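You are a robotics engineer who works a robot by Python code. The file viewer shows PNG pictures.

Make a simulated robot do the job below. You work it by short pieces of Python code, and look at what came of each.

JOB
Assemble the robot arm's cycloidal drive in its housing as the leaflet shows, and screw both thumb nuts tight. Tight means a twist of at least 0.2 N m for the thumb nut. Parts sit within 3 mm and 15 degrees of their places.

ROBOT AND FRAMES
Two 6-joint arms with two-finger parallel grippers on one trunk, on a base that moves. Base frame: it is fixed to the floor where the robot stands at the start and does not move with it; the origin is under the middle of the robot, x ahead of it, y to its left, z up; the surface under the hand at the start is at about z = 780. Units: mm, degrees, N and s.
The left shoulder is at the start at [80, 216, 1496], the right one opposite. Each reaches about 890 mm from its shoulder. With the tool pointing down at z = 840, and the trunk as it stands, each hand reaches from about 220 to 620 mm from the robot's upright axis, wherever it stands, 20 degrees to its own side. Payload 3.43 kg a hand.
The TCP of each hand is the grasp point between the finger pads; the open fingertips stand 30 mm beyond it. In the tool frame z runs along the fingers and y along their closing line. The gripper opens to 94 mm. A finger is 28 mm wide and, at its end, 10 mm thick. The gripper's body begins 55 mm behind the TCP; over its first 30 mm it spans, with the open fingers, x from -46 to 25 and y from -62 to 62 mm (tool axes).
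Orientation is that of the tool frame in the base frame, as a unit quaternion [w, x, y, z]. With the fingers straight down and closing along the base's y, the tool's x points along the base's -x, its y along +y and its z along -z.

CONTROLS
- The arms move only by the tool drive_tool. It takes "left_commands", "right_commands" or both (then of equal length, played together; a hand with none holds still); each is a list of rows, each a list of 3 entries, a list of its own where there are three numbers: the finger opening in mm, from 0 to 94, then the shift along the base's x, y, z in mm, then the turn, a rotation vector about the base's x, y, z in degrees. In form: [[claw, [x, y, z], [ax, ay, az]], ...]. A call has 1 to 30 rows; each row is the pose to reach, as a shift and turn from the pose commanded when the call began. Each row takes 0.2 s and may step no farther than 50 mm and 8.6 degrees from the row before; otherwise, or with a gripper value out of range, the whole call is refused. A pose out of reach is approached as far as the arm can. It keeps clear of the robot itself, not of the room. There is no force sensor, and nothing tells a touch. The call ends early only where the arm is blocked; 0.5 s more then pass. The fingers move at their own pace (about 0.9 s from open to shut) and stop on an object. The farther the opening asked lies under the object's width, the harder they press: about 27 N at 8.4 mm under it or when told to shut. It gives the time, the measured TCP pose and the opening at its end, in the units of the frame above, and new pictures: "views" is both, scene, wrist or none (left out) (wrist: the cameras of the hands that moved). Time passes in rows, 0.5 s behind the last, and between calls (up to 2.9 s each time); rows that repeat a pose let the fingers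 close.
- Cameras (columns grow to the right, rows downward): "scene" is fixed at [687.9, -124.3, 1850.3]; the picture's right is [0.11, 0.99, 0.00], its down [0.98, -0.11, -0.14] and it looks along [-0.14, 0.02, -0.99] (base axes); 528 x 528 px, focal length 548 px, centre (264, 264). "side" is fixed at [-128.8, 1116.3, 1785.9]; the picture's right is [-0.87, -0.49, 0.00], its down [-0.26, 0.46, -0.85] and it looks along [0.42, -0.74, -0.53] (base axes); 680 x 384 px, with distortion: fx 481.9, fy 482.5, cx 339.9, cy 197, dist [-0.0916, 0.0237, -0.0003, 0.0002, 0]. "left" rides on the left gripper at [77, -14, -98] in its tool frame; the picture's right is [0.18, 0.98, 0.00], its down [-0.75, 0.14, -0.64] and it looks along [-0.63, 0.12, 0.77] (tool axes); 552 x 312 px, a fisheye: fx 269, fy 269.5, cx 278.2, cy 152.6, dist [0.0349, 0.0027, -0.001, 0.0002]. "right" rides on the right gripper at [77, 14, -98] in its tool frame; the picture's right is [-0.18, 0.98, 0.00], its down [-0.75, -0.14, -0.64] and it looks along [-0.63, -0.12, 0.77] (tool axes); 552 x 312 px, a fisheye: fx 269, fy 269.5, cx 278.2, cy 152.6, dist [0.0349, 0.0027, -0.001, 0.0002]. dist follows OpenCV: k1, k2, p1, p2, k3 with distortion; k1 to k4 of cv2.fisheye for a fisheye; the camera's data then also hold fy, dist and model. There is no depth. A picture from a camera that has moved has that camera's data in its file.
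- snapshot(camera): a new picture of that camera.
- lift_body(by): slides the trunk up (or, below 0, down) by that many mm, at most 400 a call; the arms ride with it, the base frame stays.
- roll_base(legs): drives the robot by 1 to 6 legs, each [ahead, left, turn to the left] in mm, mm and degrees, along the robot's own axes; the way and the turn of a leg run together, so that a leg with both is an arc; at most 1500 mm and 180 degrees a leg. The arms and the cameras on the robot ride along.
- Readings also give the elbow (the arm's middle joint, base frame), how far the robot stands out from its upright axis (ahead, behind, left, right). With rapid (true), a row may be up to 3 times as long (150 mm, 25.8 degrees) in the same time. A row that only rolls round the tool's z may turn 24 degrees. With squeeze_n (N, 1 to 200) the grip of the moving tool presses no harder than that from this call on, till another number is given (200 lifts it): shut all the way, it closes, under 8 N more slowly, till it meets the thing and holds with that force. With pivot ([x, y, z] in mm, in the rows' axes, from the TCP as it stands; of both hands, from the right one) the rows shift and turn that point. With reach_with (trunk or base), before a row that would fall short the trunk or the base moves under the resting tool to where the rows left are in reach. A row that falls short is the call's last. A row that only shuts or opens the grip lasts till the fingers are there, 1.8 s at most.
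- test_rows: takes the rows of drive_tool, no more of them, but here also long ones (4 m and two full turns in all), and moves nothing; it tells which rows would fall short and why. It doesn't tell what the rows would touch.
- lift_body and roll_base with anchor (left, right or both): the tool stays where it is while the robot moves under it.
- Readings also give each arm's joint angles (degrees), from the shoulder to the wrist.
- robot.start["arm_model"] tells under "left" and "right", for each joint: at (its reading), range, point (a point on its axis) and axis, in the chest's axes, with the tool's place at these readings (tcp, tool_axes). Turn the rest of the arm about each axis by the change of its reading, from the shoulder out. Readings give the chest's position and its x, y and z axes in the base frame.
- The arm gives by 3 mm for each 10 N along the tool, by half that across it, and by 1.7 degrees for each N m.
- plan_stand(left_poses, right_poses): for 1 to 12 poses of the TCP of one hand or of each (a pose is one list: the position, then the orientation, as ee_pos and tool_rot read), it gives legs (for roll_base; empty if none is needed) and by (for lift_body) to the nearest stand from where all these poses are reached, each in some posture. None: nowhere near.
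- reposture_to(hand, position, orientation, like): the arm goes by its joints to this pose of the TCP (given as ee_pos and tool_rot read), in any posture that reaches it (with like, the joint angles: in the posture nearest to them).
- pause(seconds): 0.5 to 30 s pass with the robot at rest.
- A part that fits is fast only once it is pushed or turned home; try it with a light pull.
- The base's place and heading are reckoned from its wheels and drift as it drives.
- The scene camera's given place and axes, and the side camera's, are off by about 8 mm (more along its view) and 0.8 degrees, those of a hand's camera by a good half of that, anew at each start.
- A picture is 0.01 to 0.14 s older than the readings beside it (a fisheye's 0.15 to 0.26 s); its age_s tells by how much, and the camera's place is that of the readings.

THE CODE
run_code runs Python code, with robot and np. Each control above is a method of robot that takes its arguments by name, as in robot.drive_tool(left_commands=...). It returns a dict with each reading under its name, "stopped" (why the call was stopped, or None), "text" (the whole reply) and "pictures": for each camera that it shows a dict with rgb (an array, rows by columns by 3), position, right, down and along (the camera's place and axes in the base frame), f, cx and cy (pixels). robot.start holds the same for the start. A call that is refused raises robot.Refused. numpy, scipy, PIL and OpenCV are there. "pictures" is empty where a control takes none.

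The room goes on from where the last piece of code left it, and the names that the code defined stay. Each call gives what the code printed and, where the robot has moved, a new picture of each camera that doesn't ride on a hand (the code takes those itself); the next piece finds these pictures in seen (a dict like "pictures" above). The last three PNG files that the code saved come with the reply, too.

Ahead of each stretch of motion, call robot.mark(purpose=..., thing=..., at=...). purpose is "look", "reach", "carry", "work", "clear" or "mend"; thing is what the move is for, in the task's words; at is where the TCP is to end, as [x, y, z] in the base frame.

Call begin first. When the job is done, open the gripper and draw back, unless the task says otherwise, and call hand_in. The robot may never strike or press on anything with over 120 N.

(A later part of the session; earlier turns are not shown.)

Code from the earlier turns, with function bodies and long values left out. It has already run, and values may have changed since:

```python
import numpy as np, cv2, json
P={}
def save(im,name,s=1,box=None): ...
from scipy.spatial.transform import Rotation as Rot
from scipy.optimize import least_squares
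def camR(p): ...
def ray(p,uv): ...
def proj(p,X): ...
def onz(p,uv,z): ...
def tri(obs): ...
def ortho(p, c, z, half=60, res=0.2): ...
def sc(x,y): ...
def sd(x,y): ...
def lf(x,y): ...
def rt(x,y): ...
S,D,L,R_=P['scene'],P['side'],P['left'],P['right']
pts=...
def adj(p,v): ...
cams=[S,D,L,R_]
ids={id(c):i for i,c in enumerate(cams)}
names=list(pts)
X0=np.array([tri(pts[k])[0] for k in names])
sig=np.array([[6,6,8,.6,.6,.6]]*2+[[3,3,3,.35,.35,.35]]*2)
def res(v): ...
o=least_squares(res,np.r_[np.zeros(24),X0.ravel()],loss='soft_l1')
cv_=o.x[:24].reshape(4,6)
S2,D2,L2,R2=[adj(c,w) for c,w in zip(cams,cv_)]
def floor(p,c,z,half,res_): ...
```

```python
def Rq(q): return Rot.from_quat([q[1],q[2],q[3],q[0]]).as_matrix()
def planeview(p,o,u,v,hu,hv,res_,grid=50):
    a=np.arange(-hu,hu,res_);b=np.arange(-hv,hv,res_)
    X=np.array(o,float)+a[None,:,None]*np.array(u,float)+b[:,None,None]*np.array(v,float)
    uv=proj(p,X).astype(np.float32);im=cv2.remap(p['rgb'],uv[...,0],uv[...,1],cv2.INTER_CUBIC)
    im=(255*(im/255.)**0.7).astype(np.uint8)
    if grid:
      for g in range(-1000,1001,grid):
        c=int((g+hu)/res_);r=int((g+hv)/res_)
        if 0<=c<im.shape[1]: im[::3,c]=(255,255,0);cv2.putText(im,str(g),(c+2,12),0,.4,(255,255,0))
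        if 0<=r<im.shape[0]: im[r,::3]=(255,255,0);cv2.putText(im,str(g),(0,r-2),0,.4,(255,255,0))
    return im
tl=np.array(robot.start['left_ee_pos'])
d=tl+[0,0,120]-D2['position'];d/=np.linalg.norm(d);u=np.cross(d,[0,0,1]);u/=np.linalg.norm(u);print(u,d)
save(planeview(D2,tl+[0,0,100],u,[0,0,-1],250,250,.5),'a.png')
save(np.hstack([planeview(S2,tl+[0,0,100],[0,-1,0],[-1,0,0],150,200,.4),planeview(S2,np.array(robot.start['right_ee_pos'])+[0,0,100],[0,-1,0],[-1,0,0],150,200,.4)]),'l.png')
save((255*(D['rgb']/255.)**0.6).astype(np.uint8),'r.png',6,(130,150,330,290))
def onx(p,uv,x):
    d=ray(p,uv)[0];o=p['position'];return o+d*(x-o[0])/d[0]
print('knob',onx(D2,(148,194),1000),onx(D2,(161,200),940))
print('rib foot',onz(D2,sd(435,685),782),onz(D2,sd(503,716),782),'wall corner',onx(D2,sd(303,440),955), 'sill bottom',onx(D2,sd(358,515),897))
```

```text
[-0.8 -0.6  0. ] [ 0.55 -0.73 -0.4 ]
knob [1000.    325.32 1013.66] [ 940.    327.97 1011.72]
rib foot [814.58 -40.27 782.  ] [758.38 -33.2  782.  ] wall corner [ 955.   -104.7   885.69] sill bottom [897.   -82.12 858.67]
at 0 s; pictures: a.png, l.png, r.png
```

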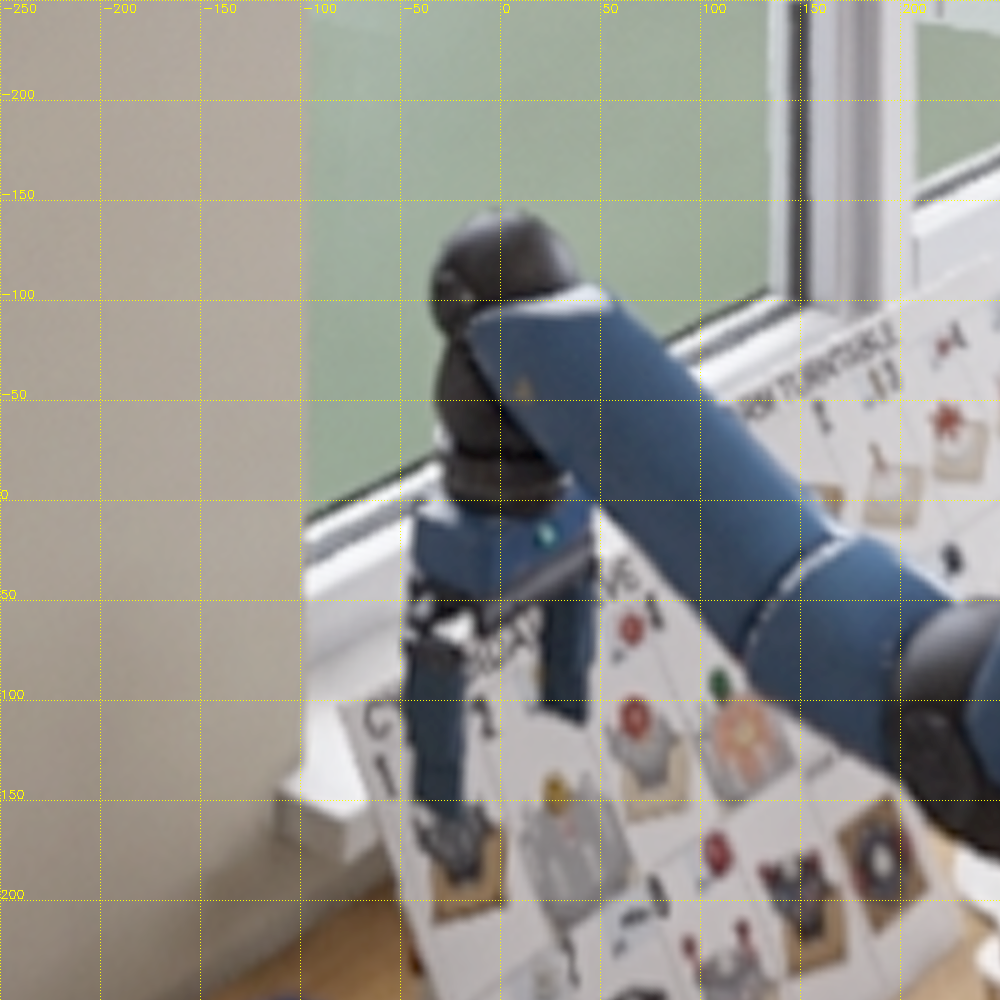

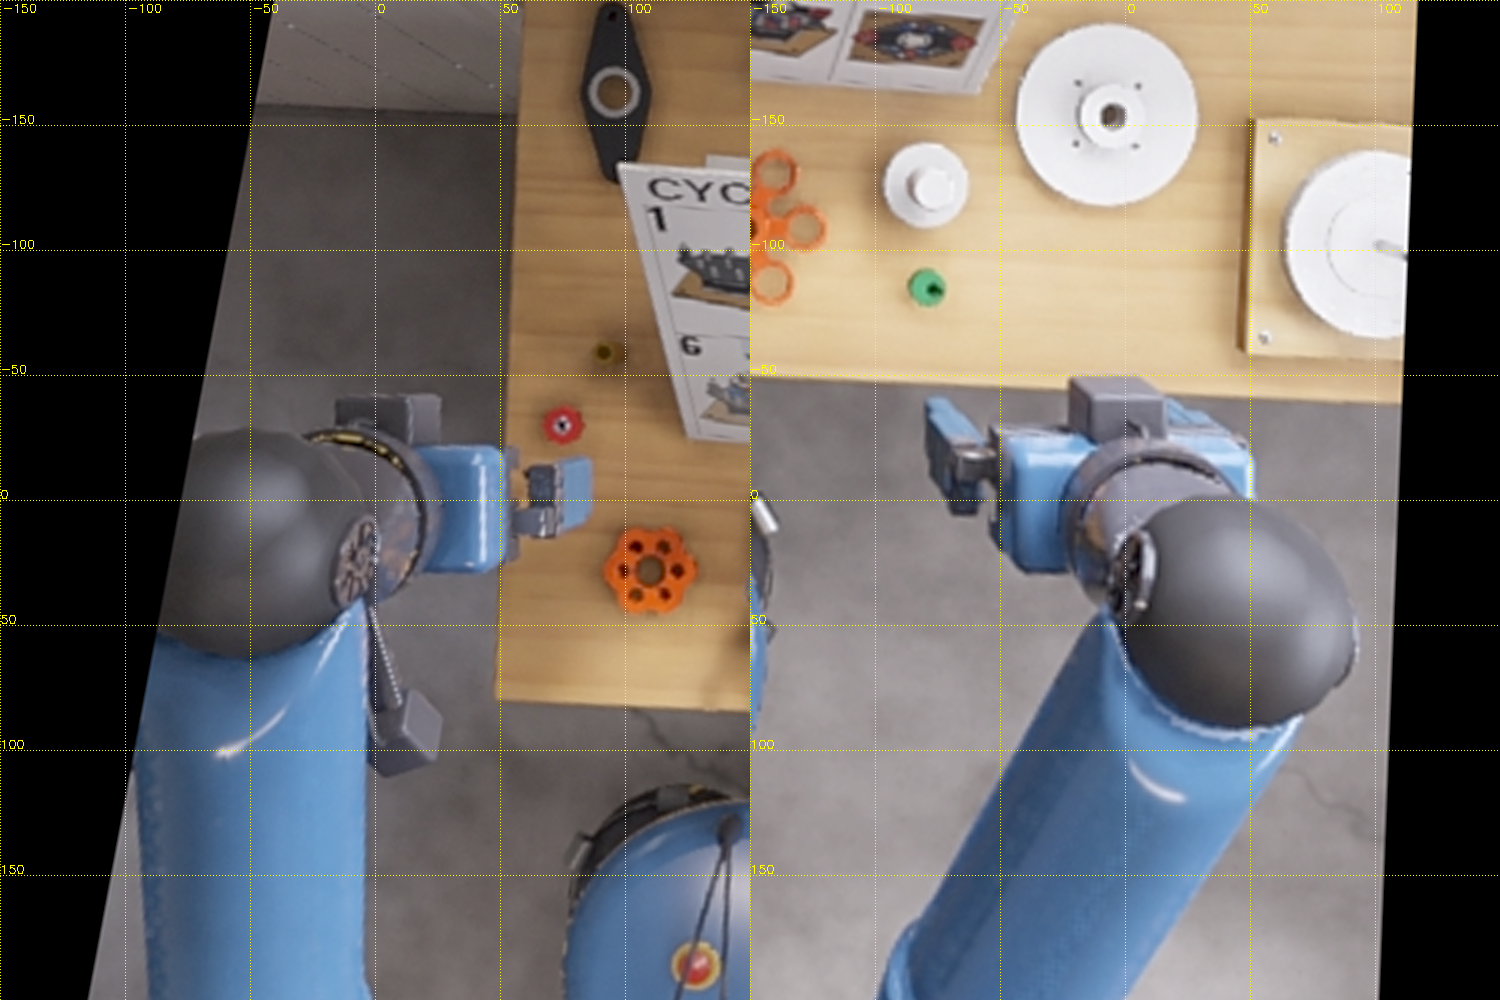

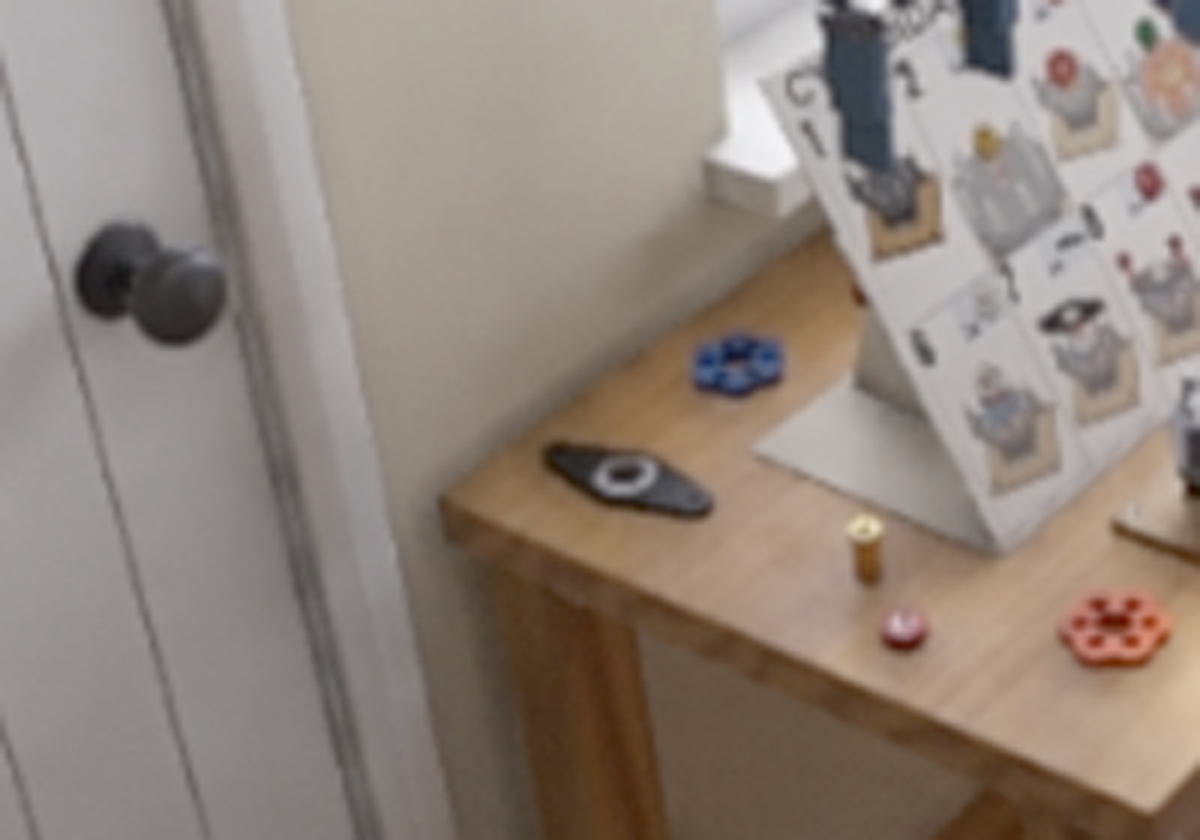

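```python
from scipy.spatial.transform import Slerp
from scipy.interpolate import PchipInterpolator
import pickle
ST={'r':robot.start}
OPEN={'left':94.,'right':94.}
def pose(h):
    r=ST['r'];return np.array(r[h+'_ee_pos'],float),Rq(r[h+'_tool_rot'])
RD=np.array([[-1,0,0],[0,1,0],[0,0,-1.]])
def Rz(a): return Rot.from_euler('z',a,degrees=True).as_matrix()
def Rtool(yaw,tilt=0):
    # yaw 0: camera toward -x. tilt>0: wrist leans toward the camera's side
    return Rz(yaw)@RD@Rot.from_euler('y',-tilt,degrees=True).as_matrix()
def yawof(Rm): return np.degrees(np.arctan2(-Rm[0,1],Rm[1,1]))
def mkrows(h,wps,v=40,w=7.5,n=None,start=None):
    p0,R0=pose(h) if start is None else start
    Ps=[p0];Rs=[R0];Os=[OPEN[h]]
    for wp in wps:
        Ps.append(np.array(wp[0],float));Rs.append(Rs[-1] if len(wp)<2 or wp[1] is None else wp[1]);Os.append(Os[-1] if len(wp)<3 or wp[2] is None else wp[2])
    Ps=np.array(Ps);RR=Rot.from_matrix(np.array(Rs))
    seg=[max(np.linalg.norm(Ps[i+1]-Ps[i])/v,np.degrees((RR[i+1]*RR[i].inv()).magnitude())/w,1e-3) for i in range(len(wps))]
    T=np.r_[0,np.cumsum(seg)]
    fp=PchipInterpolator(T,Ps) if len(T)>2 else (lambda t:Ps[0]+(Ps[1]-Ps[0])*t/T[1])
    sl=Slerp(T,RR);N=n or max(1,int(np.ceil(T[-1]+ (1 if T[-1]>1.5 else 0))))
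    while True:
        wt=np.ones(N)
        if N>2: wt[0]=wt[-1]=.5
        ts=np.minimum(np.cumsum(wt)/wt.sum()*T[-1],T[-1])
        pp=np.array([p0]+[fp(t) for t in ts]);rr=sl(np.r_[0,ts])
        if np.linalg.norm(np.diff(pp,axis=0),axis=1).max()<49 and np.degrees((rr[1:]*rr[:-1].inv()).magnitude()).max()<8.5: break
        N+=1
    return [[float(np.clip(np.interp(t,T,Os),0,94)),[float(a) for a in pp[i+1]-p0],[float(a) for a in np.degrees((rr[i+1]*RR[0].inv()).as_rotvec())]] for i,t in enumerate(ts)]
def rep(r,hs=('left','right')):
    ST['r']=r
    if r.get('stopped'): print('STOPPED',r['stopped'])
    for h in hs:
        p,Rm=pose(h);print(h,p,'yaw %.2f'%yawof(Rm),'z-axis',np.round(np.degrees(Rm[:2,2]),2),'open',r[h+'_opening'],'J',r[h+'_joint angles'],'t',r['time_s'])
def drive(rows,**kw):
    n=max(len(v) for v in rows.values())
    a={h+'_commands':v+[v[-1]]*(n-len(v)) for h,v in rows.items()}
    r=robot.drive_tool(**a,**kw)
    for h,v in rows.items(): OPEN[h]=v[-1][0]
    rep(r,list(rows));return r
def go(h,wps,v=40,w=7.5,n=None,**kw): return drive({h:mkrows(h,wps,v,w,n)},**kw)
V={}
def snap(h,name):
    r=robot.snapshot(camera=h);p=dict(r['pictures'][h])
    if h+'_ee_pos' in r: ST['r']=r
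    if h in('left','right'):
        p['hand']=h;p['tcp'],p['R']=pose(h);p['open']=ST['r'][h+'_opening']
    V[name]=p;return p
for h,p in(('left',L),('right',R_)):
    q=dict(p);q['hand']=h;q['tcp'],q['R']=pose(h);q['open']=94.1;V[h[0]+'0']=q
print(Rtool(0,10)[:,2])
robot.mark(purpose='reach',thing='green cam',at=[492,-330,813])
go('right',[([492,-330,900],Rtool(0),60)])
p=snap('right','r1');print(p['tcp'],p['position'],ST['r']['text'][:300])
save(p['rgb'][::-1,::-1].copy(),'a.png',3)
```

```text
[ 0.17  0.   -0.98]
right [ 491.6 -329.4  901.4] yaw 0.11 z-axis [-0.    0.11] open 59.9 J [15.6, 11.6, 0.0, 77.6, 0.0, -89.2, -15.6] t 1.5
[ 491.6 -329.4  901.4] [ 416.2 -314.8  999.2] time_s: 1.5
left_ee_pos: [628.9, 110.3, 1125.1]
left_tool_rot: [-0.001, -0.001, 1.0, 0.0]
left_opening: 94.1
left_joint angles: [-10.8, 38.2, 0.0, 75.9, 0.0, -114.1, 10.8]
left_elbow: [327.0, 165.3, 1237.6]
right_ee_pos: [491.6, -329.4, 901.4]
right_tool_rot: [0.0, -0.001, 1.0, 0.001]
right_opening:
at 2 s; pictures: scene, side, a.png
```

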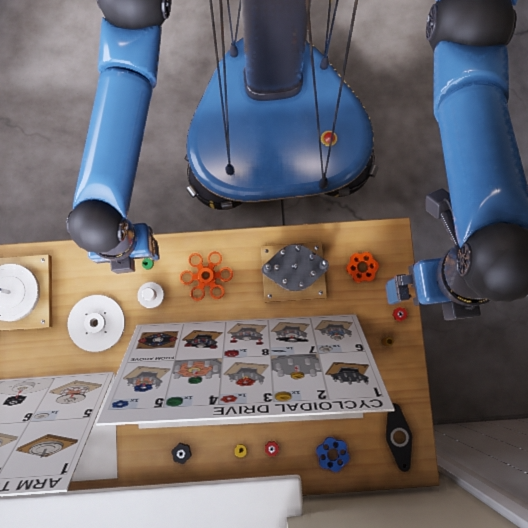

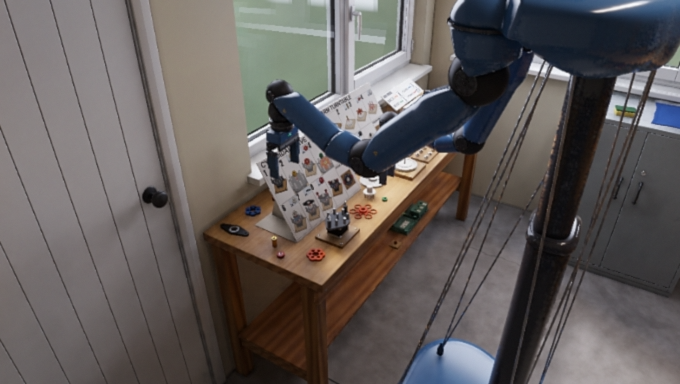

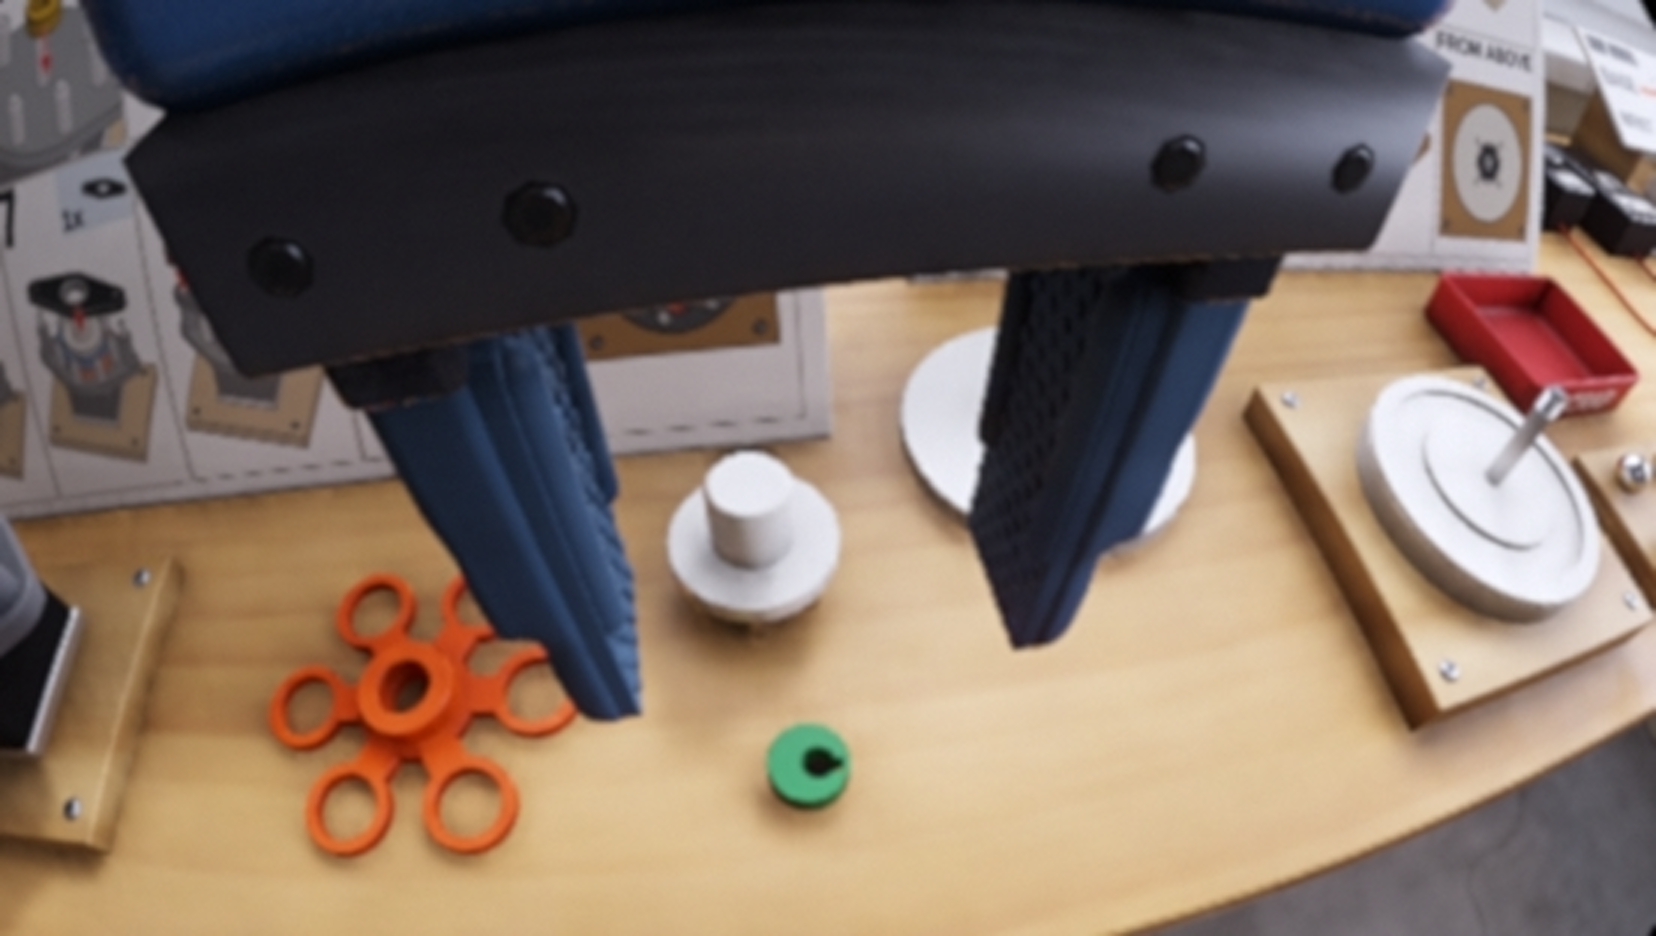

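```python
def crop(p,c,half=30,s=12,gam=1.0,flip=True):
    # c = pixel centre; returns enlarged crop with ticks in source pixels
    hx,hy=(half,half) if np.isscalar(half) else half
    sg=-1 if flip else 1
    xs=c[0]+sg*(np.arange(2*hx*s)-hx*s+.5)/s;ys=c[1]+sg*(np.arange(2*hy*s)-hy*s+.5)/s
    mx,my=np.meshgrid(xs,ys);im=cv2.remap(p['rgb'],mx.astype(np.float32),my.astype(np.float32),cv2.INTER_CUBIC)
    if gam!=1: im=(255*(im/255.)**gam).astype(np.uint8)
    im=np.ascontiguousarray(im)
    st=10 if s>=5 else 20
    for g in range(int(np.ceil((c[0]-hx)/st))*st,int(c[0]+hx)+1,st):
        x=int(sg*(g-c[0])*s+hx*s);cv2.line(im,(x,0),(x,8),(255,255,0),1);cv2.putText(im,str(g),(x+2,20),0,.4,(255,255,0))
    for g in range(int(np.ceil((c[1]-hy)/st))*st,int(c[1]+hy)+1,st):
        y=int(sg*(g-c[1])*s+hy*s);cv2.line(im,(0,y),(8,y),(255,255,0),1);cv2.putText(im,str(g),(10,y+4),0,.4,(255,255,0))
    return im,(lambda uv:np.stack([sg*(np.asarray(uv)[...,0]-c[0])*s+hx*s-.5,sg*(np.asarray(uv)[...,1]-c[1])*s+hy*s-.5],-1))
def f3(x,y,s=3): return np.array([551-((x+.5)/s-.5),311-((y+.5)/s-.5)])
p=V['r1']
save(np.hstack([crop(p,f3(808,765),22,16,.7)[0],crop(p,f3(752,540),44,8)[0]]),'a.png')
save(np.hstack([crop(p,f3(580,620),50,8,.6)[0],crop(p,f3(1050,560),50,8,.6)[0]]),'l.png')
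print(tri([(V['r0'],rt(1298,1292)),(p,f3(808,763))]),onz(p,f3(808,763),790))
print(tri([(V['r0'],rt(1238,1012)),(p,f3(748,483))]))
print(tri([(V['r0'],rt(872,1210)),(p,f3(404,683))]))
for k in V: 
    q=V[k];print(k,(q['position']-q['tcp'])@q['R'],(camR(q)@q['R']).round(4).tolist())
```

```text
(array([ 476.91, -324.5 ,  827.11]), [0.7, 0.7]) [ 490.5  -325.85  790.  ]
(array([ 541.21, -321.4 ,  848.58]), [0.6, 0.6])
(array([ 515.44, -221.65,  817.37]), [1.1, 1.1])
l0 [ 75.22 -12.75 -96.95] [[0.1823, 0.9833, 0.0017], [-0.7512, 0.1404, -0.6449], [-0.6344, 0.1163, 0.7642]]
r0 [ 77.11  14.5  -97.45] [[-0.1846, 0.9828, 0.0005], [-0.7535, -0.1413, -0.6421], [-0.631, -0.1189, 0.7667]]
r1 [ 75.37  14.95 -97.77] [[-0.1863, 0.9824, 0.0031], [-0.753, -0.1406, -0.6428], [-0.6311, -0.122, 0.7661]]
at 2 s; pictures: a.png, l.png
```

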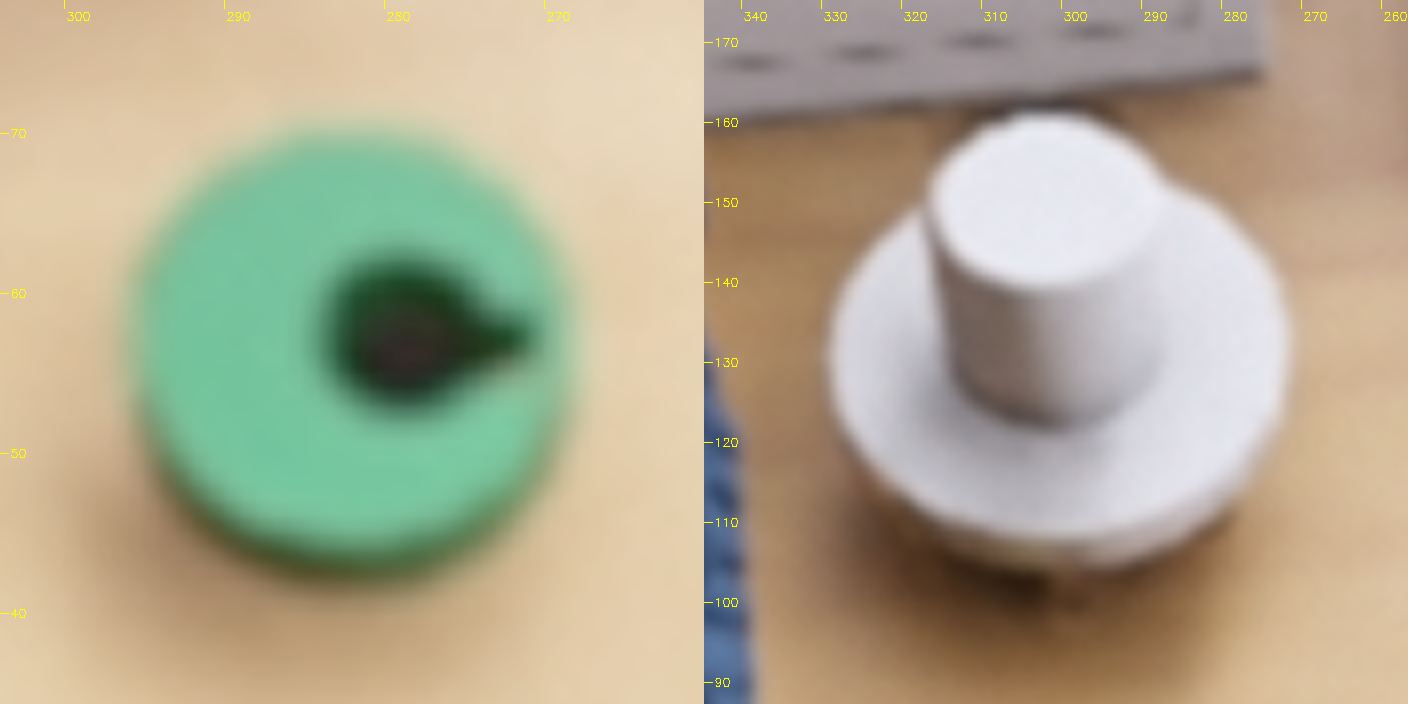

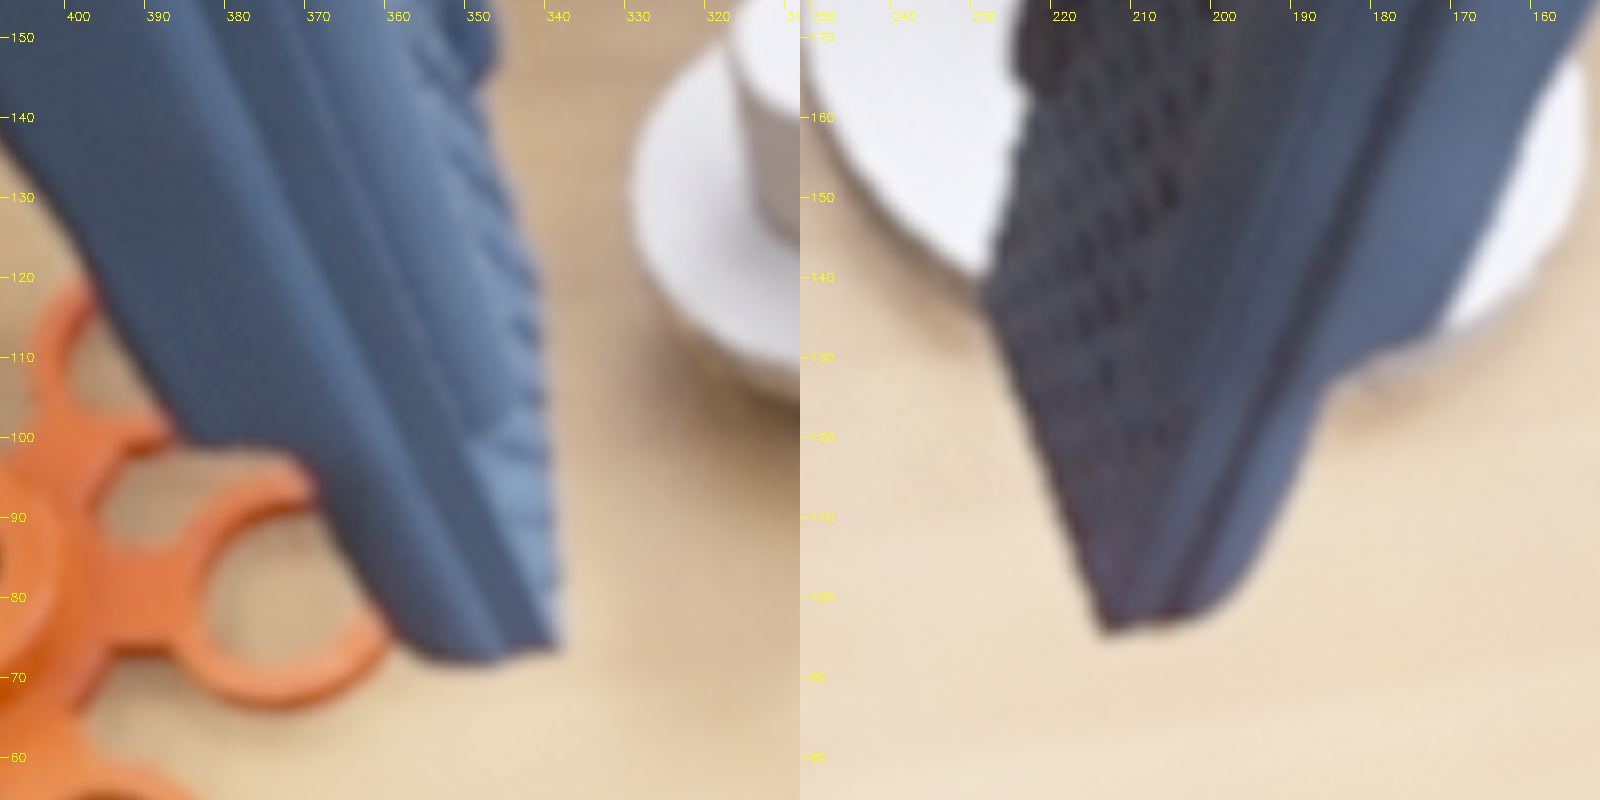

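```python
save(np.vstack([np.hstack([crop(V['r0'],(390,95),(50,45),8,.6)[0],crop(V['r0'],(180,125),(50,45),8,.6)[0]]),np.hstack([crop(V['l0'],(385,125),(50,45),8,.6)[0],crop(V['l0'],(175,100),(50,45),8,.6)[0]])]),'a.png')
for k in V: print(k,V[k]['position'],camR(V[k]).round(4).tolist())
print(ST['r']['text'])
```

```text
l0 [ 553.7   97.4 1222.2] [[-0.1843, 0.9829, -0.0013], [0.7522, 0.1419, 0.6434], [0.6326, 0.1176, -0.7655]]
r0 [ 392.4 -325.3 1140.1] [[0.1846, 0.9828, -0.0001], [0.7522, -0.1413, 0.6436], [0.6325, -0.1189, -0.7654]]
r1 [ 416.2 -314.8  999.2] [[0.1843, 0.9828, -0.0011], [0.7533, -0.1404, 0.6425], [0.6313, -0.1192, -0.7663]]
time_s: 1.5
left_ee_pos: [628.9, 110.3, 1125.1]
left_tool_rot: [-0.001, -0.001, 1.0, 0.0]
left_opening: 94.1
left_joint angles: [-10.8, 38.2, 0.0, 75.9, 0.0, -114.1, 10.8]
left_elbow: [327.0, 165.3, 1237.6]
right_ee_pos: [491.6, -329.4, 901.4]
right_tool_rot: [0.0, -0.001, 1.0, 0.001]
right_opening: 59.9
right_joint angles: [15.6, 11.6, 0.0, 77.6, 0.0, -89.2, -15.6]
right_elbow: [187.7, -246.2, 1148.8]
right joints allow a turn about the tool's z of: [180.0, -150.0]
trunk travel left (down, up): [-827.0, 13.0]
robot x, y, heading: [-1.0, 1.7, -0.0]
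stands out: [675.0, 387.0, 348.0, 378.0]
chest position: [0.4, -0.4, 1494.5]
chest axes: [[1.0, 0.0, -0.0004], [0.0, 1.0, 0.0], [0.0004, 0.0, 1.0]]
at 2 s; pictures: a.png
```

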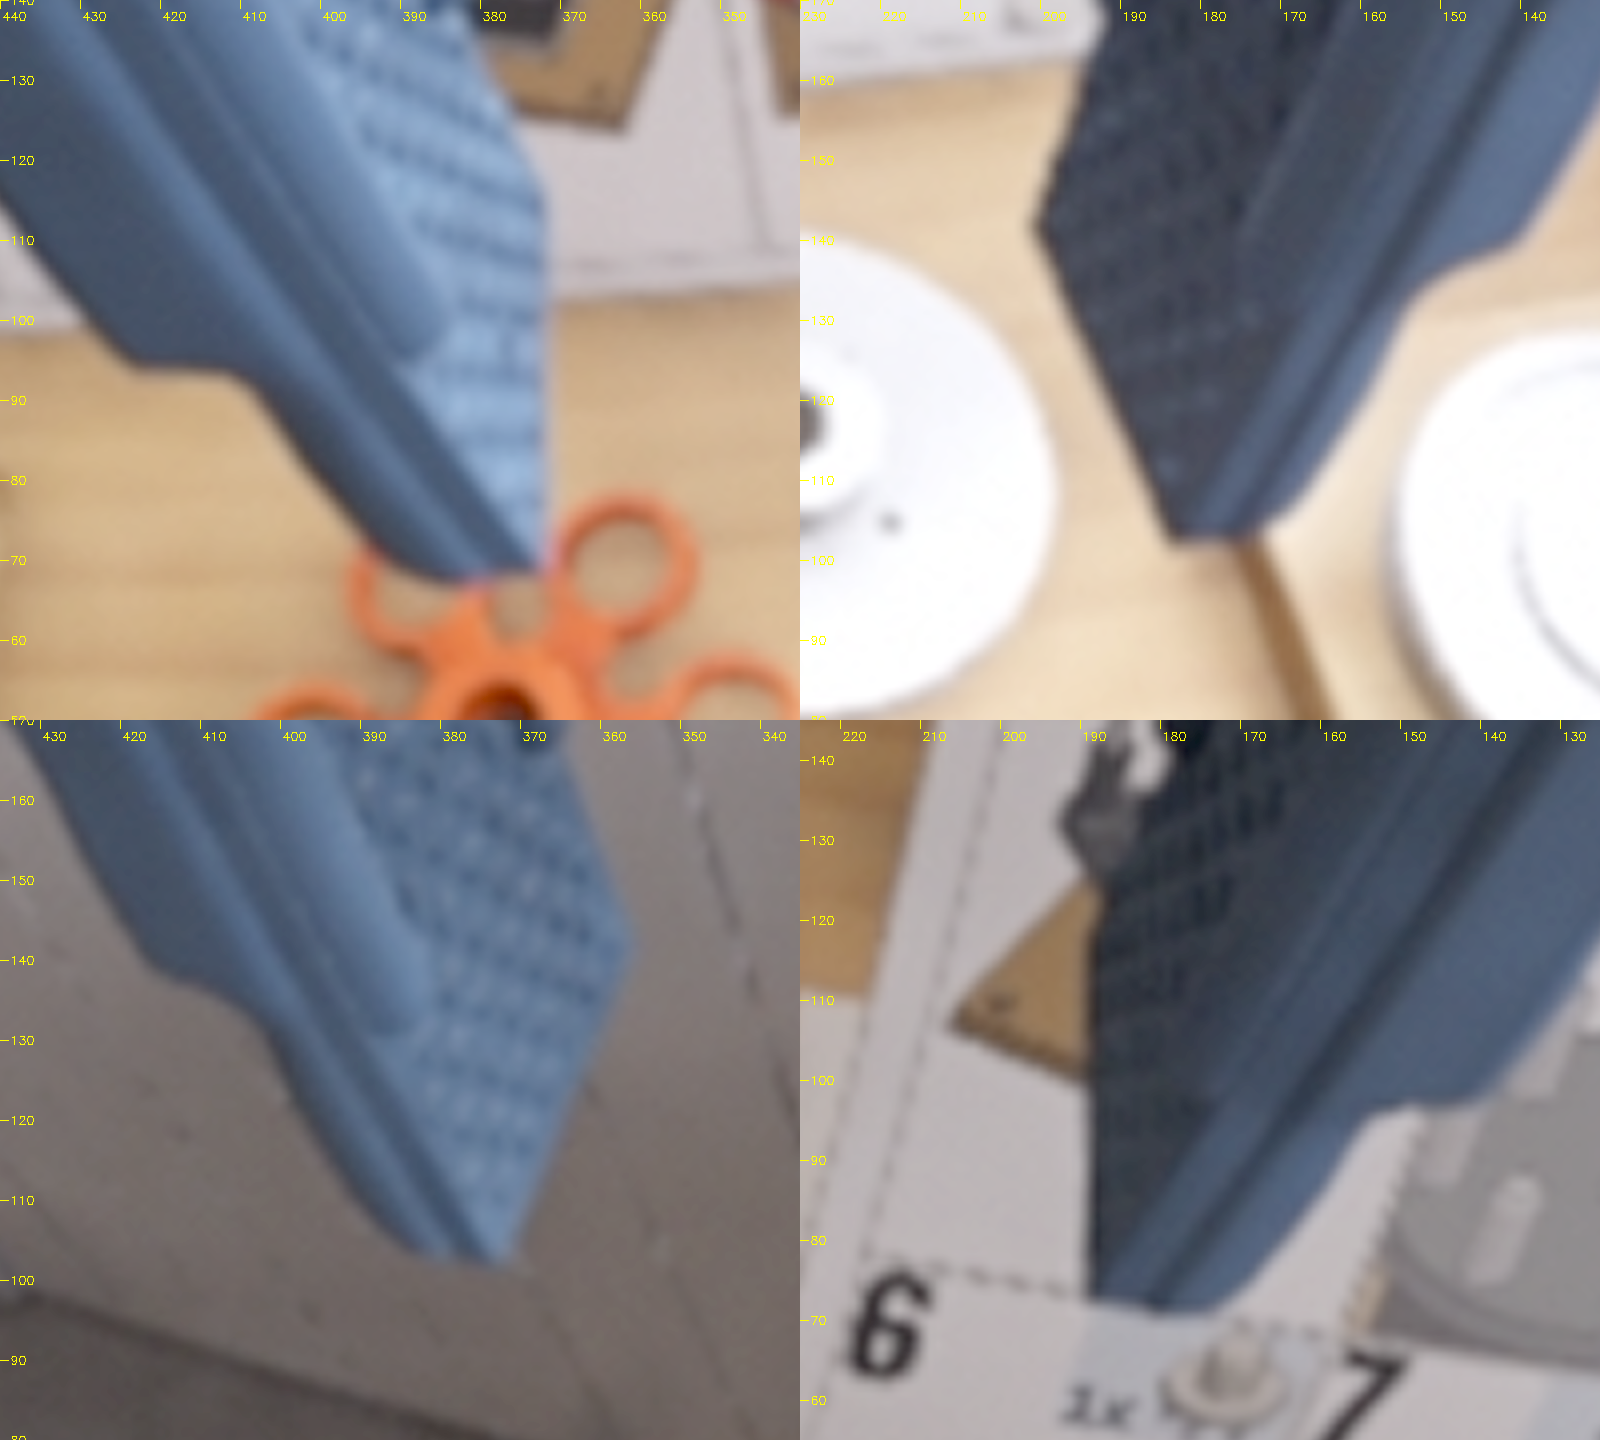

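```python
def orth(M):
    u,s,vt=np.linalg.svd(M);return u@vt
MN={'right':orth(np.array([[-0.1846,0.9828,0],[-0.7525,-0.1413,-0.6432],[-0.6322,-0.1187,0.7657]])),
    'left':orth(np.array([[0.1846,0.9828,0],[-0.7525,0.1413,-0.6432],[-0.6322,0.1187,0.7657]]))}
CN={'right':np.array([77,14,-98.]),'left':np.array([77,-14,-98.])}
INTR={k:V['r0'][k] for k in('f','fy','cx','cy','dist','model')}
def toolcam(h,e):
    M=MN[h]@Rot.from_rotvec(np.radians(e[3:6])).as_matrix().T
    return dict(INTR,position=CN[h]+e[:3],right=M[0],down=M[1],along=M[2])
FO={'right':[(94.1,[(371.3,68.2),(371.7,116.5),(183.8,102),(201,141.5)]),(59.9,[(337.8,73.3),(340.5,119),(213.7,95.3),(228,136)])],
    'left':[(94.1,[(371.3,102),(355.7,143),(189,72),(188.7,119)])]}
def tips(o,w,g,z,x0=0): 
    y=o/2+g;return np.array([[x0+w,y,z],[x0-w,y,z],[x0+w,-y,z],[x0-w,-y,z]])
def res(v):
    r=[v[:12]/np.array([3,3,3,.3,.3,.3]*2),[(v[14]-30)/zs]]
    for h,e in(('right',v[:6]),('left',v[6:12])):
        for o,uv in FO[h]: r.append((proj(toolcam(h,e),tips(o,*v[12:15]))-uv).ravel()/.4)
    return np.concatenate(r)
for zs in(.1,10):
    o=least_squares(res,np.r_[np.zeros(12),14,0,30]);print(o.x,o.cost);print(o.fun[13:]*.4);print(np.sqrt(np.diag(np.linalg.inv(o.jac.T@o.jac))))
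```

```text
[-5.91 -0.89  5.36  0.05 -0.21  0.15 -4.57 -0.01  2.49 -0.14  0.36  0.33 14.04  2.3  29.99] 34.34422271487743
[-0.25  0.75 -0.7  -1.02 -0.05 -0.83  0.45  0.11  0.09 -0.15  0.68  0.66 -0.71 -0.54  0.5   1.06  0.69  0.6  -0.56 -0.55 -0.26  0.65  0.11 -0.8 ]
[0.81 0.69 1.06 0.23 0.27 0.14 0.81 0.78 0.97 0.25 0.28 0.16 0.13 0.33 0.1 ]
[-6.33 -0.97  1.7   0.05 -0.27  0.15 -4.95  0.04 -1.28 -0.16  0.31  0.33 13.94  1.99 25.33] 32.306818373312076
[-0.13  0.73 -0.61 -1.02 -0.17 -0.81  0.37  0.13 -0.05 -0.13  0.56  0.69 -0.6  -0.56  0.62  1.05  0.72  0.63 -0.54 -0.56 -0.29  0.66  0.09 -0.81]
[0.83 0.68 2.1  0.23 0.27 0.14 0.82 0.78 2.1  0.25 0.28 0.16 0.14 0.36 2.3 ]
at 2 s; pictures: none, as the robot has not moved
```

```python
E={'right':np.array([-6.0,-0.9,3.5,0.05,-0.24,0.15]),'left':np.array([-4.7,0,1.0,-0.15,0.33,0.33])}
def toolpose(p):
    Rm=orth(camR(p).T@MN[p['hand']]);return np.array(p['position'])-Rm@CN[p['hand']],Rm
def cam(p,e=None,d=None):
    h=p['hand'];e=E[h] if e is None else e
    t,Rm=toolpose(p)
    if d is not None: t=t+d[:3];Rm=Rot.from_rotvec(np.radians(d[3:6])).as_matrix()@Rm
    c=toolcam(h,e);q=dict(c,rgb=p['rgb'],position=t+Rm@c['position'],t=t,Rt=Rm)
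    for k in('right','down','along'):q[k]=Rm@c[k]
    return q
for k in V: print(k,toolpose(V[k])[0],V[k]['tcp'])
g=onz(cam(V['r1']),(282.1,57.2),790);print(g,onz(cam(V['r0']),rt(1298,1292),790))
print(tri([(cam(V['r0']),rt(872,1210)),(cam(V['r1']),f3(404,683))]))
t=toolpose(V['r1'])[0];off=V['r1']['tcp']-t
go('right',[([g[0]+off[0],g[1]+off[1],835],Rtool(0),42)],v=30)
p=snap('right','r2');print(toolpose(p)[0],p['tcp'])
save(p['rgb'][::-1,::-1].copy(),'a.png',3)
```

```text
l0 [ 630.75  111.26 1124.22] [ 628.7  110.3 1125.1]
r0 [ 469.44 -339.32 1042.14] [ 469.7 -339.8 1042.8]
r1 [ 493.09 -328.87  901.12] [ 491.6 -329.4  901.4]
[ 496.39 -326.91  790.  ] [ 493.1  -326.54  790.  ]
(array([ 523.38, -222.52,  812.93]), [0.8, 0.8])
right [ 494.  -329.3  835.3] yaw -0.00 z-axis [-0.23  0.  ] open 42.1 J [15.2, 15.4, 0.0, 60.2, 0.0, -75.7, -15.2] t 2.9
[ 494.51 -327.53  835.19] [ 494.  -329.3  835.3]
at 3 s; pictures: scene, side, a.png
```

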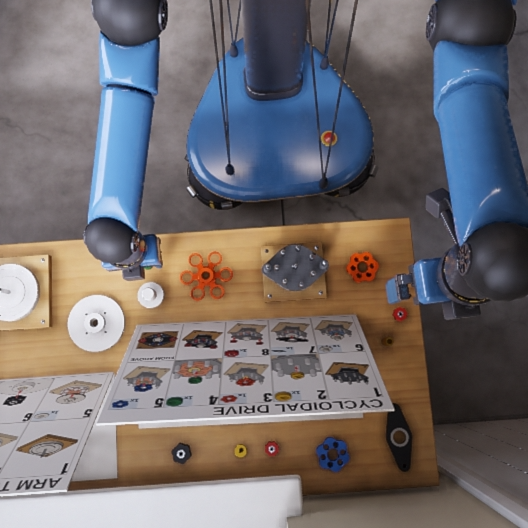

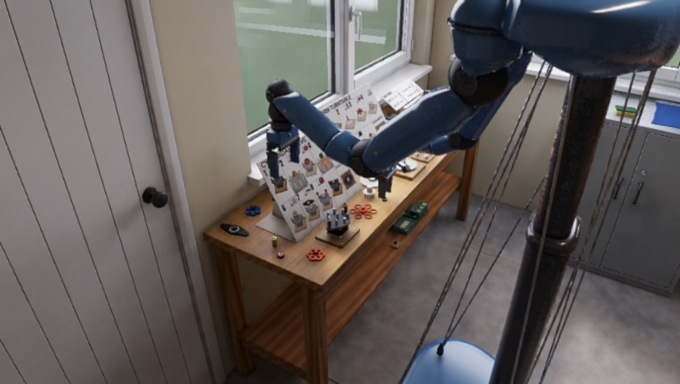

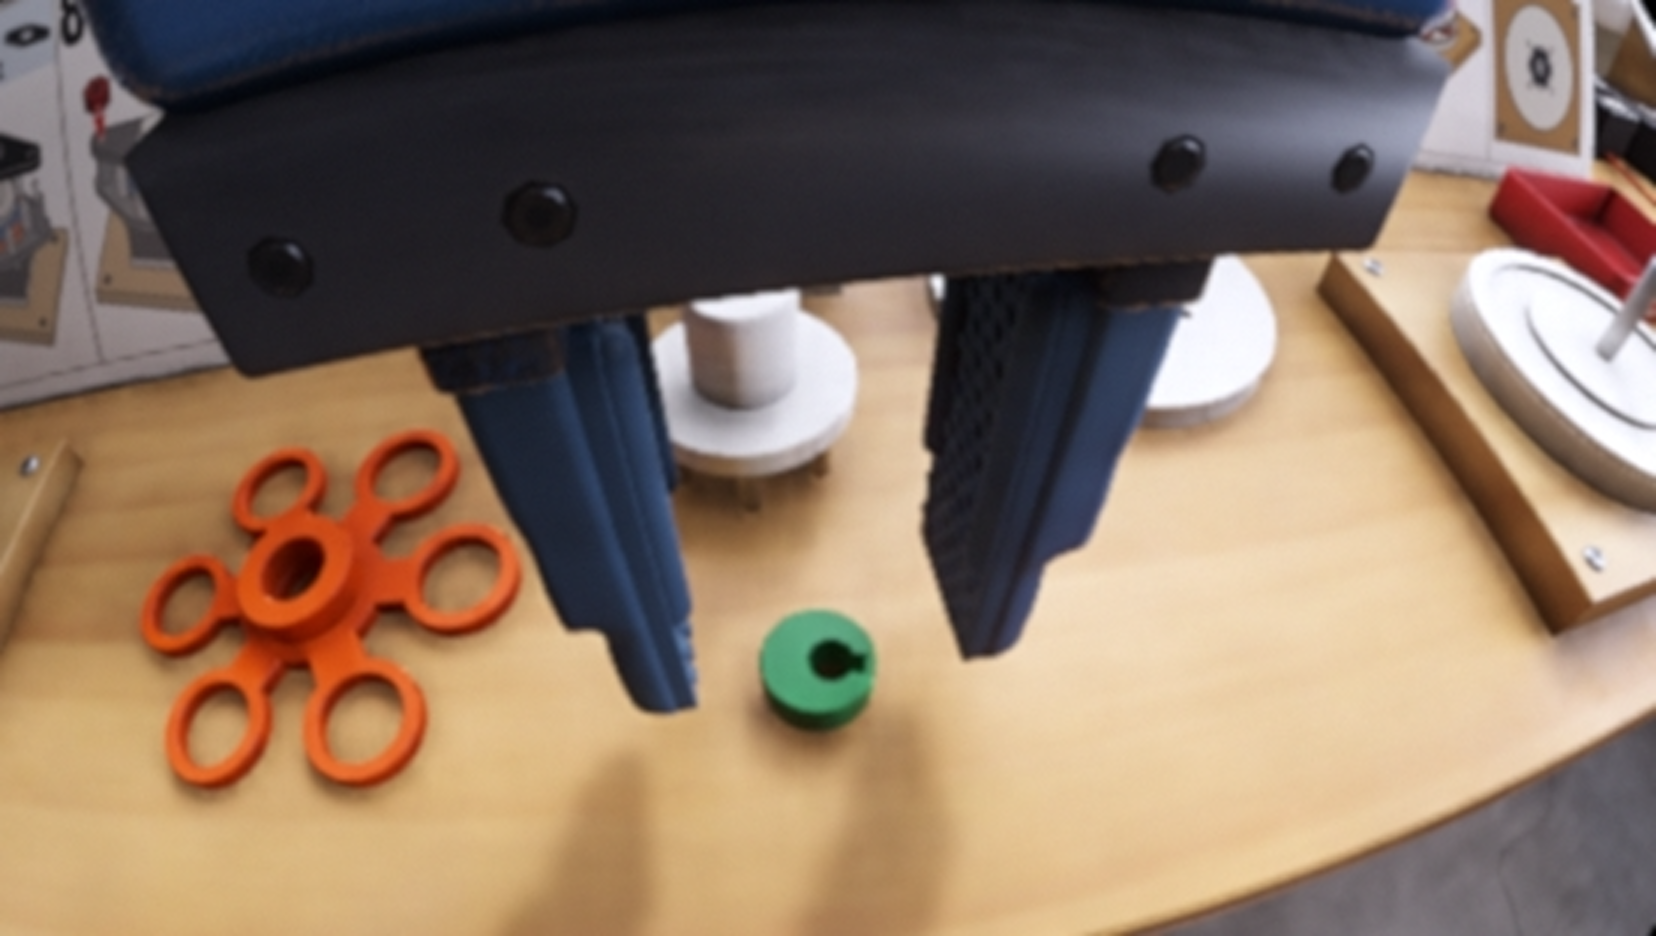

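```python
from scipy.ndimage import map_coordinates, gaussian_filter1d, spline_filter
def chan(rgb,w):
    f=rgb.astype(float)
    if w is None: return f
    if callable(w): return w(f)[...,None]
    return (f@np.array(w,float))[...,None]
def findedges(rgb,uv,nrm,w=None,pol=0,rad=3.):
    im=chan(rgb,w);s=np.arange(-rad-2,rad+2.01,.25)
    tg=np.stack([-nrm[:,1],nrm[:,0]],1);pr=0
    for o_ in(-.6,0,.6):
        q=uv[:,None]+s[None,:,None]*nrm[:,None]+o_*tg[:,None]
        pr=pr+np.stack([cv2.remap(im[...,c].astype(np.float32),q[...,0].astype(np.float32),q[...,1].astype(np.float32),cv2.INTER_CUBIC) for c in range(im.shape[2])],-1)/3
    g=gaussian_filter1d(pr,2.0,axis=1,order=1,mode='nearest')*4
    g=np.linalg.norm(g,axis=2) if pol==0 else pol*g[...,0]
    ismax=np.zeros_like(g,bool);ismax[:,1:-1]=(g[:,1:-1]>=g[:,:-2])&(g[:,1:-1]>g[:,2:])
    sc_=np.where(ismax&(np.abs(s)<=rad),g*np.exp(-.5*(s/rad)**2),-1);i=np.clip(sc_.argmax(1),1,len(s)-2);k=np.arange(len(uv))
    a,b,c=g[k,i-1],g[k,i],g[k,i+1];d=s[i]+.25*np.clip(.5*(a-c)/np.minimum(a-2*b+c,-1e-9),-1,1)
    st=np.where(sc_[k,i]>0,b,0)
    H,W=im.shape[:2];st=np.where((uv[:,0]>3)&(uv[:,0]<W-4)&(uv[:,1]>3)&(uv[:,1]<H-4),st,0)
    return d,st
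def circ(c,r,a0=0,a1=360,n=40,Rm=None):
    a=np.radians(a0+(a1-a0)*(np.arange(n)+.5)/n)
    X=np.stack([np.cos(a),np.sin(a),0*a],1);T=np.stack([-np.sin(a),np.cos(a),0*a],1)
    if Rm is not None: X=X@Rm.T;T=T@Rm.T
    return np.array(c,float)+r*X,T,X   # points, tangents, outward
def seg(a,b,out,n=8):
    a=np.array(a,float);b=np.array(b,float);t=(np.arange(n)+.5)/n
    return a+(b-a)*t[:,None],np.tile((b-a)/np.linalg.norm(b-a),(n,1)),np.tile(np.array(out,float),(n,1))
def handmask(p,pad=2):
    c=toolcam(p['hand'],E[p['hand']]);m=np.zeros((312,552),np.uint8);o=p['open']/2
    def box(x0,x1,y0,y1,z0,z1):
        g=np.array([[x,y,z] for x in np.linspace(x0,x1,4) for y in np.linspace(y0,y1,4) for z in np.linspace(z0,z1,4)])
        cv2.fillConvexPoly(m,cv2.convexHull(np.round(proj(c,g)).astype(np.int32)),1)
    for s in(1,-1):
        box(-14,14,s*(o+1.5),s*(o+10.5),5,28.5);box(-14,14,s*(o+0),s*(o+17),-50,11)
    for y in range(-45,45,10): box(-25,25,y,y+10,-90,-52)
    return cv2.dilate(m,np.ones((2*pad+1,2*pad+1),np.uint8))>0
def efit(model,x0,prior=None,rads=(4,2.5,1.5,1.5),minst=4,sig=.35,verbose=True):
    # model(x)-> list of dict(cam,X,T,O,w,pol,mask,ok)
    x=np.array(x0,float)
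    for rad in rads:
        obs=[]
        for c in model(x):
            uv=proj(c['cam'],c['X']);tg=proj(c['cam'],c['X']+.05*c['T'])-uv;tg/=np.linalg.norm(tg,axis=1,keepdims=True)
            n=np.stack([tg[:,1],-tg[:,0]],1);n*=np.sign(np.sum(n*(proj(c['cam'],c['X']+.05*c['O'])-uv),1))[:,None]
            d,st=findedges(c['cam']['rgb'],uv,n,c.get('w'),c.get('pol',0),rad);ok=st>c.get('minst',minst)
            if c.get('mask') is not None:
                ii=np.clip(np.round(uv).astype(int),0,np.array(c['mask'].shape[::-1])-1);ok&=~c['mask'][ii[:,1],ii[:,0]]
            if c.get('ok') is not None: ok&=c['ok']
            obs.append((uv+d[:,None]*n,n,ok))
        def res(x):
            r=[(np.sum((proj(c['cam'],c['X'])-q)*n,1)/sig*c.get('wt',1))[ok] for c,(q,n,ok) in zip(model(x),obs)]
            r=np.concatenate(r);r=np.sign(r)*np.sqrt(2*np.log1p(r*r/2))
            return np.r_[r,prior(x)] if prior else r
        o=least_squares(res,x,x_scale=1.0,max_nfev=25);x=o.x
    sd_=np.sqrt(np.diag(np.linalg.pinv(o.jac.T@o.jac)))
    M=model(x);rr=np.concatenate([np.sum((proj(c['cam'],c['X'])-q)*n,1)[ok] for c,(q,n,ok) in zip(M,obs)])
    if verbose: print('n',len(rr),'med|r| %.2f px'%np.median(np.abs(rr)),'>1px %.2f'%np.mean(np.abs(rr)>1))
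    return x,sd_,(M,obs)
def C(cm,xto,**kw): return dict(cam=cm,X=xto[0],T=xto[1],O=xto[2],**kw)
def overlay(p,c,half,s,fit=None,pts=None,gam=.8):
    im,f=crop(p,c,half,s,gam,flip=p.get('model')=='fisheye' or p.get('f')==548)
    if fit:
        for m,(q,n,ok) in zip(*fit):
            if m['cam']['rgb'] is p['rgb']:
                for a in f(proj(m['cam'],m['X'])): cv2.circle(im,(int(round(a[0])),int(round(a[1]))),1,(255,0,255),-1)
                for a in f(q[ok]): cv2.circle(im,(int(round(a[0])),int(round(a[1]))),1,(0,255,255),-1)
    if pts is not None:
        for a in f(proj(p,np.asarray(pts).reshape(-1,3))): cv2.circle(im,(int(round(a[0])),int(round(a[1]))),1,(255,0,0),-1)
    return im
for k in('r0','r1','r2'): V[k]['mask']=handmask(V[k])
save(np.hstack([ortho(cam(V[k]),(520,-275),785,110,.4) for k in('r0','r1','r2')]),'a.png')
m=V['r2']['rgb'].copy();m[V['r2']['mask']]//=2;m[V['r2']['mask'],0]+=60
save(m[::-1,::-1].copy(),'l.png',2)
save(crop(V['r2'],f3(818,668),28,16,.6)[0],'r.png')
```

```text
at 3 s; pictures: a.png, l.png, r.png
```

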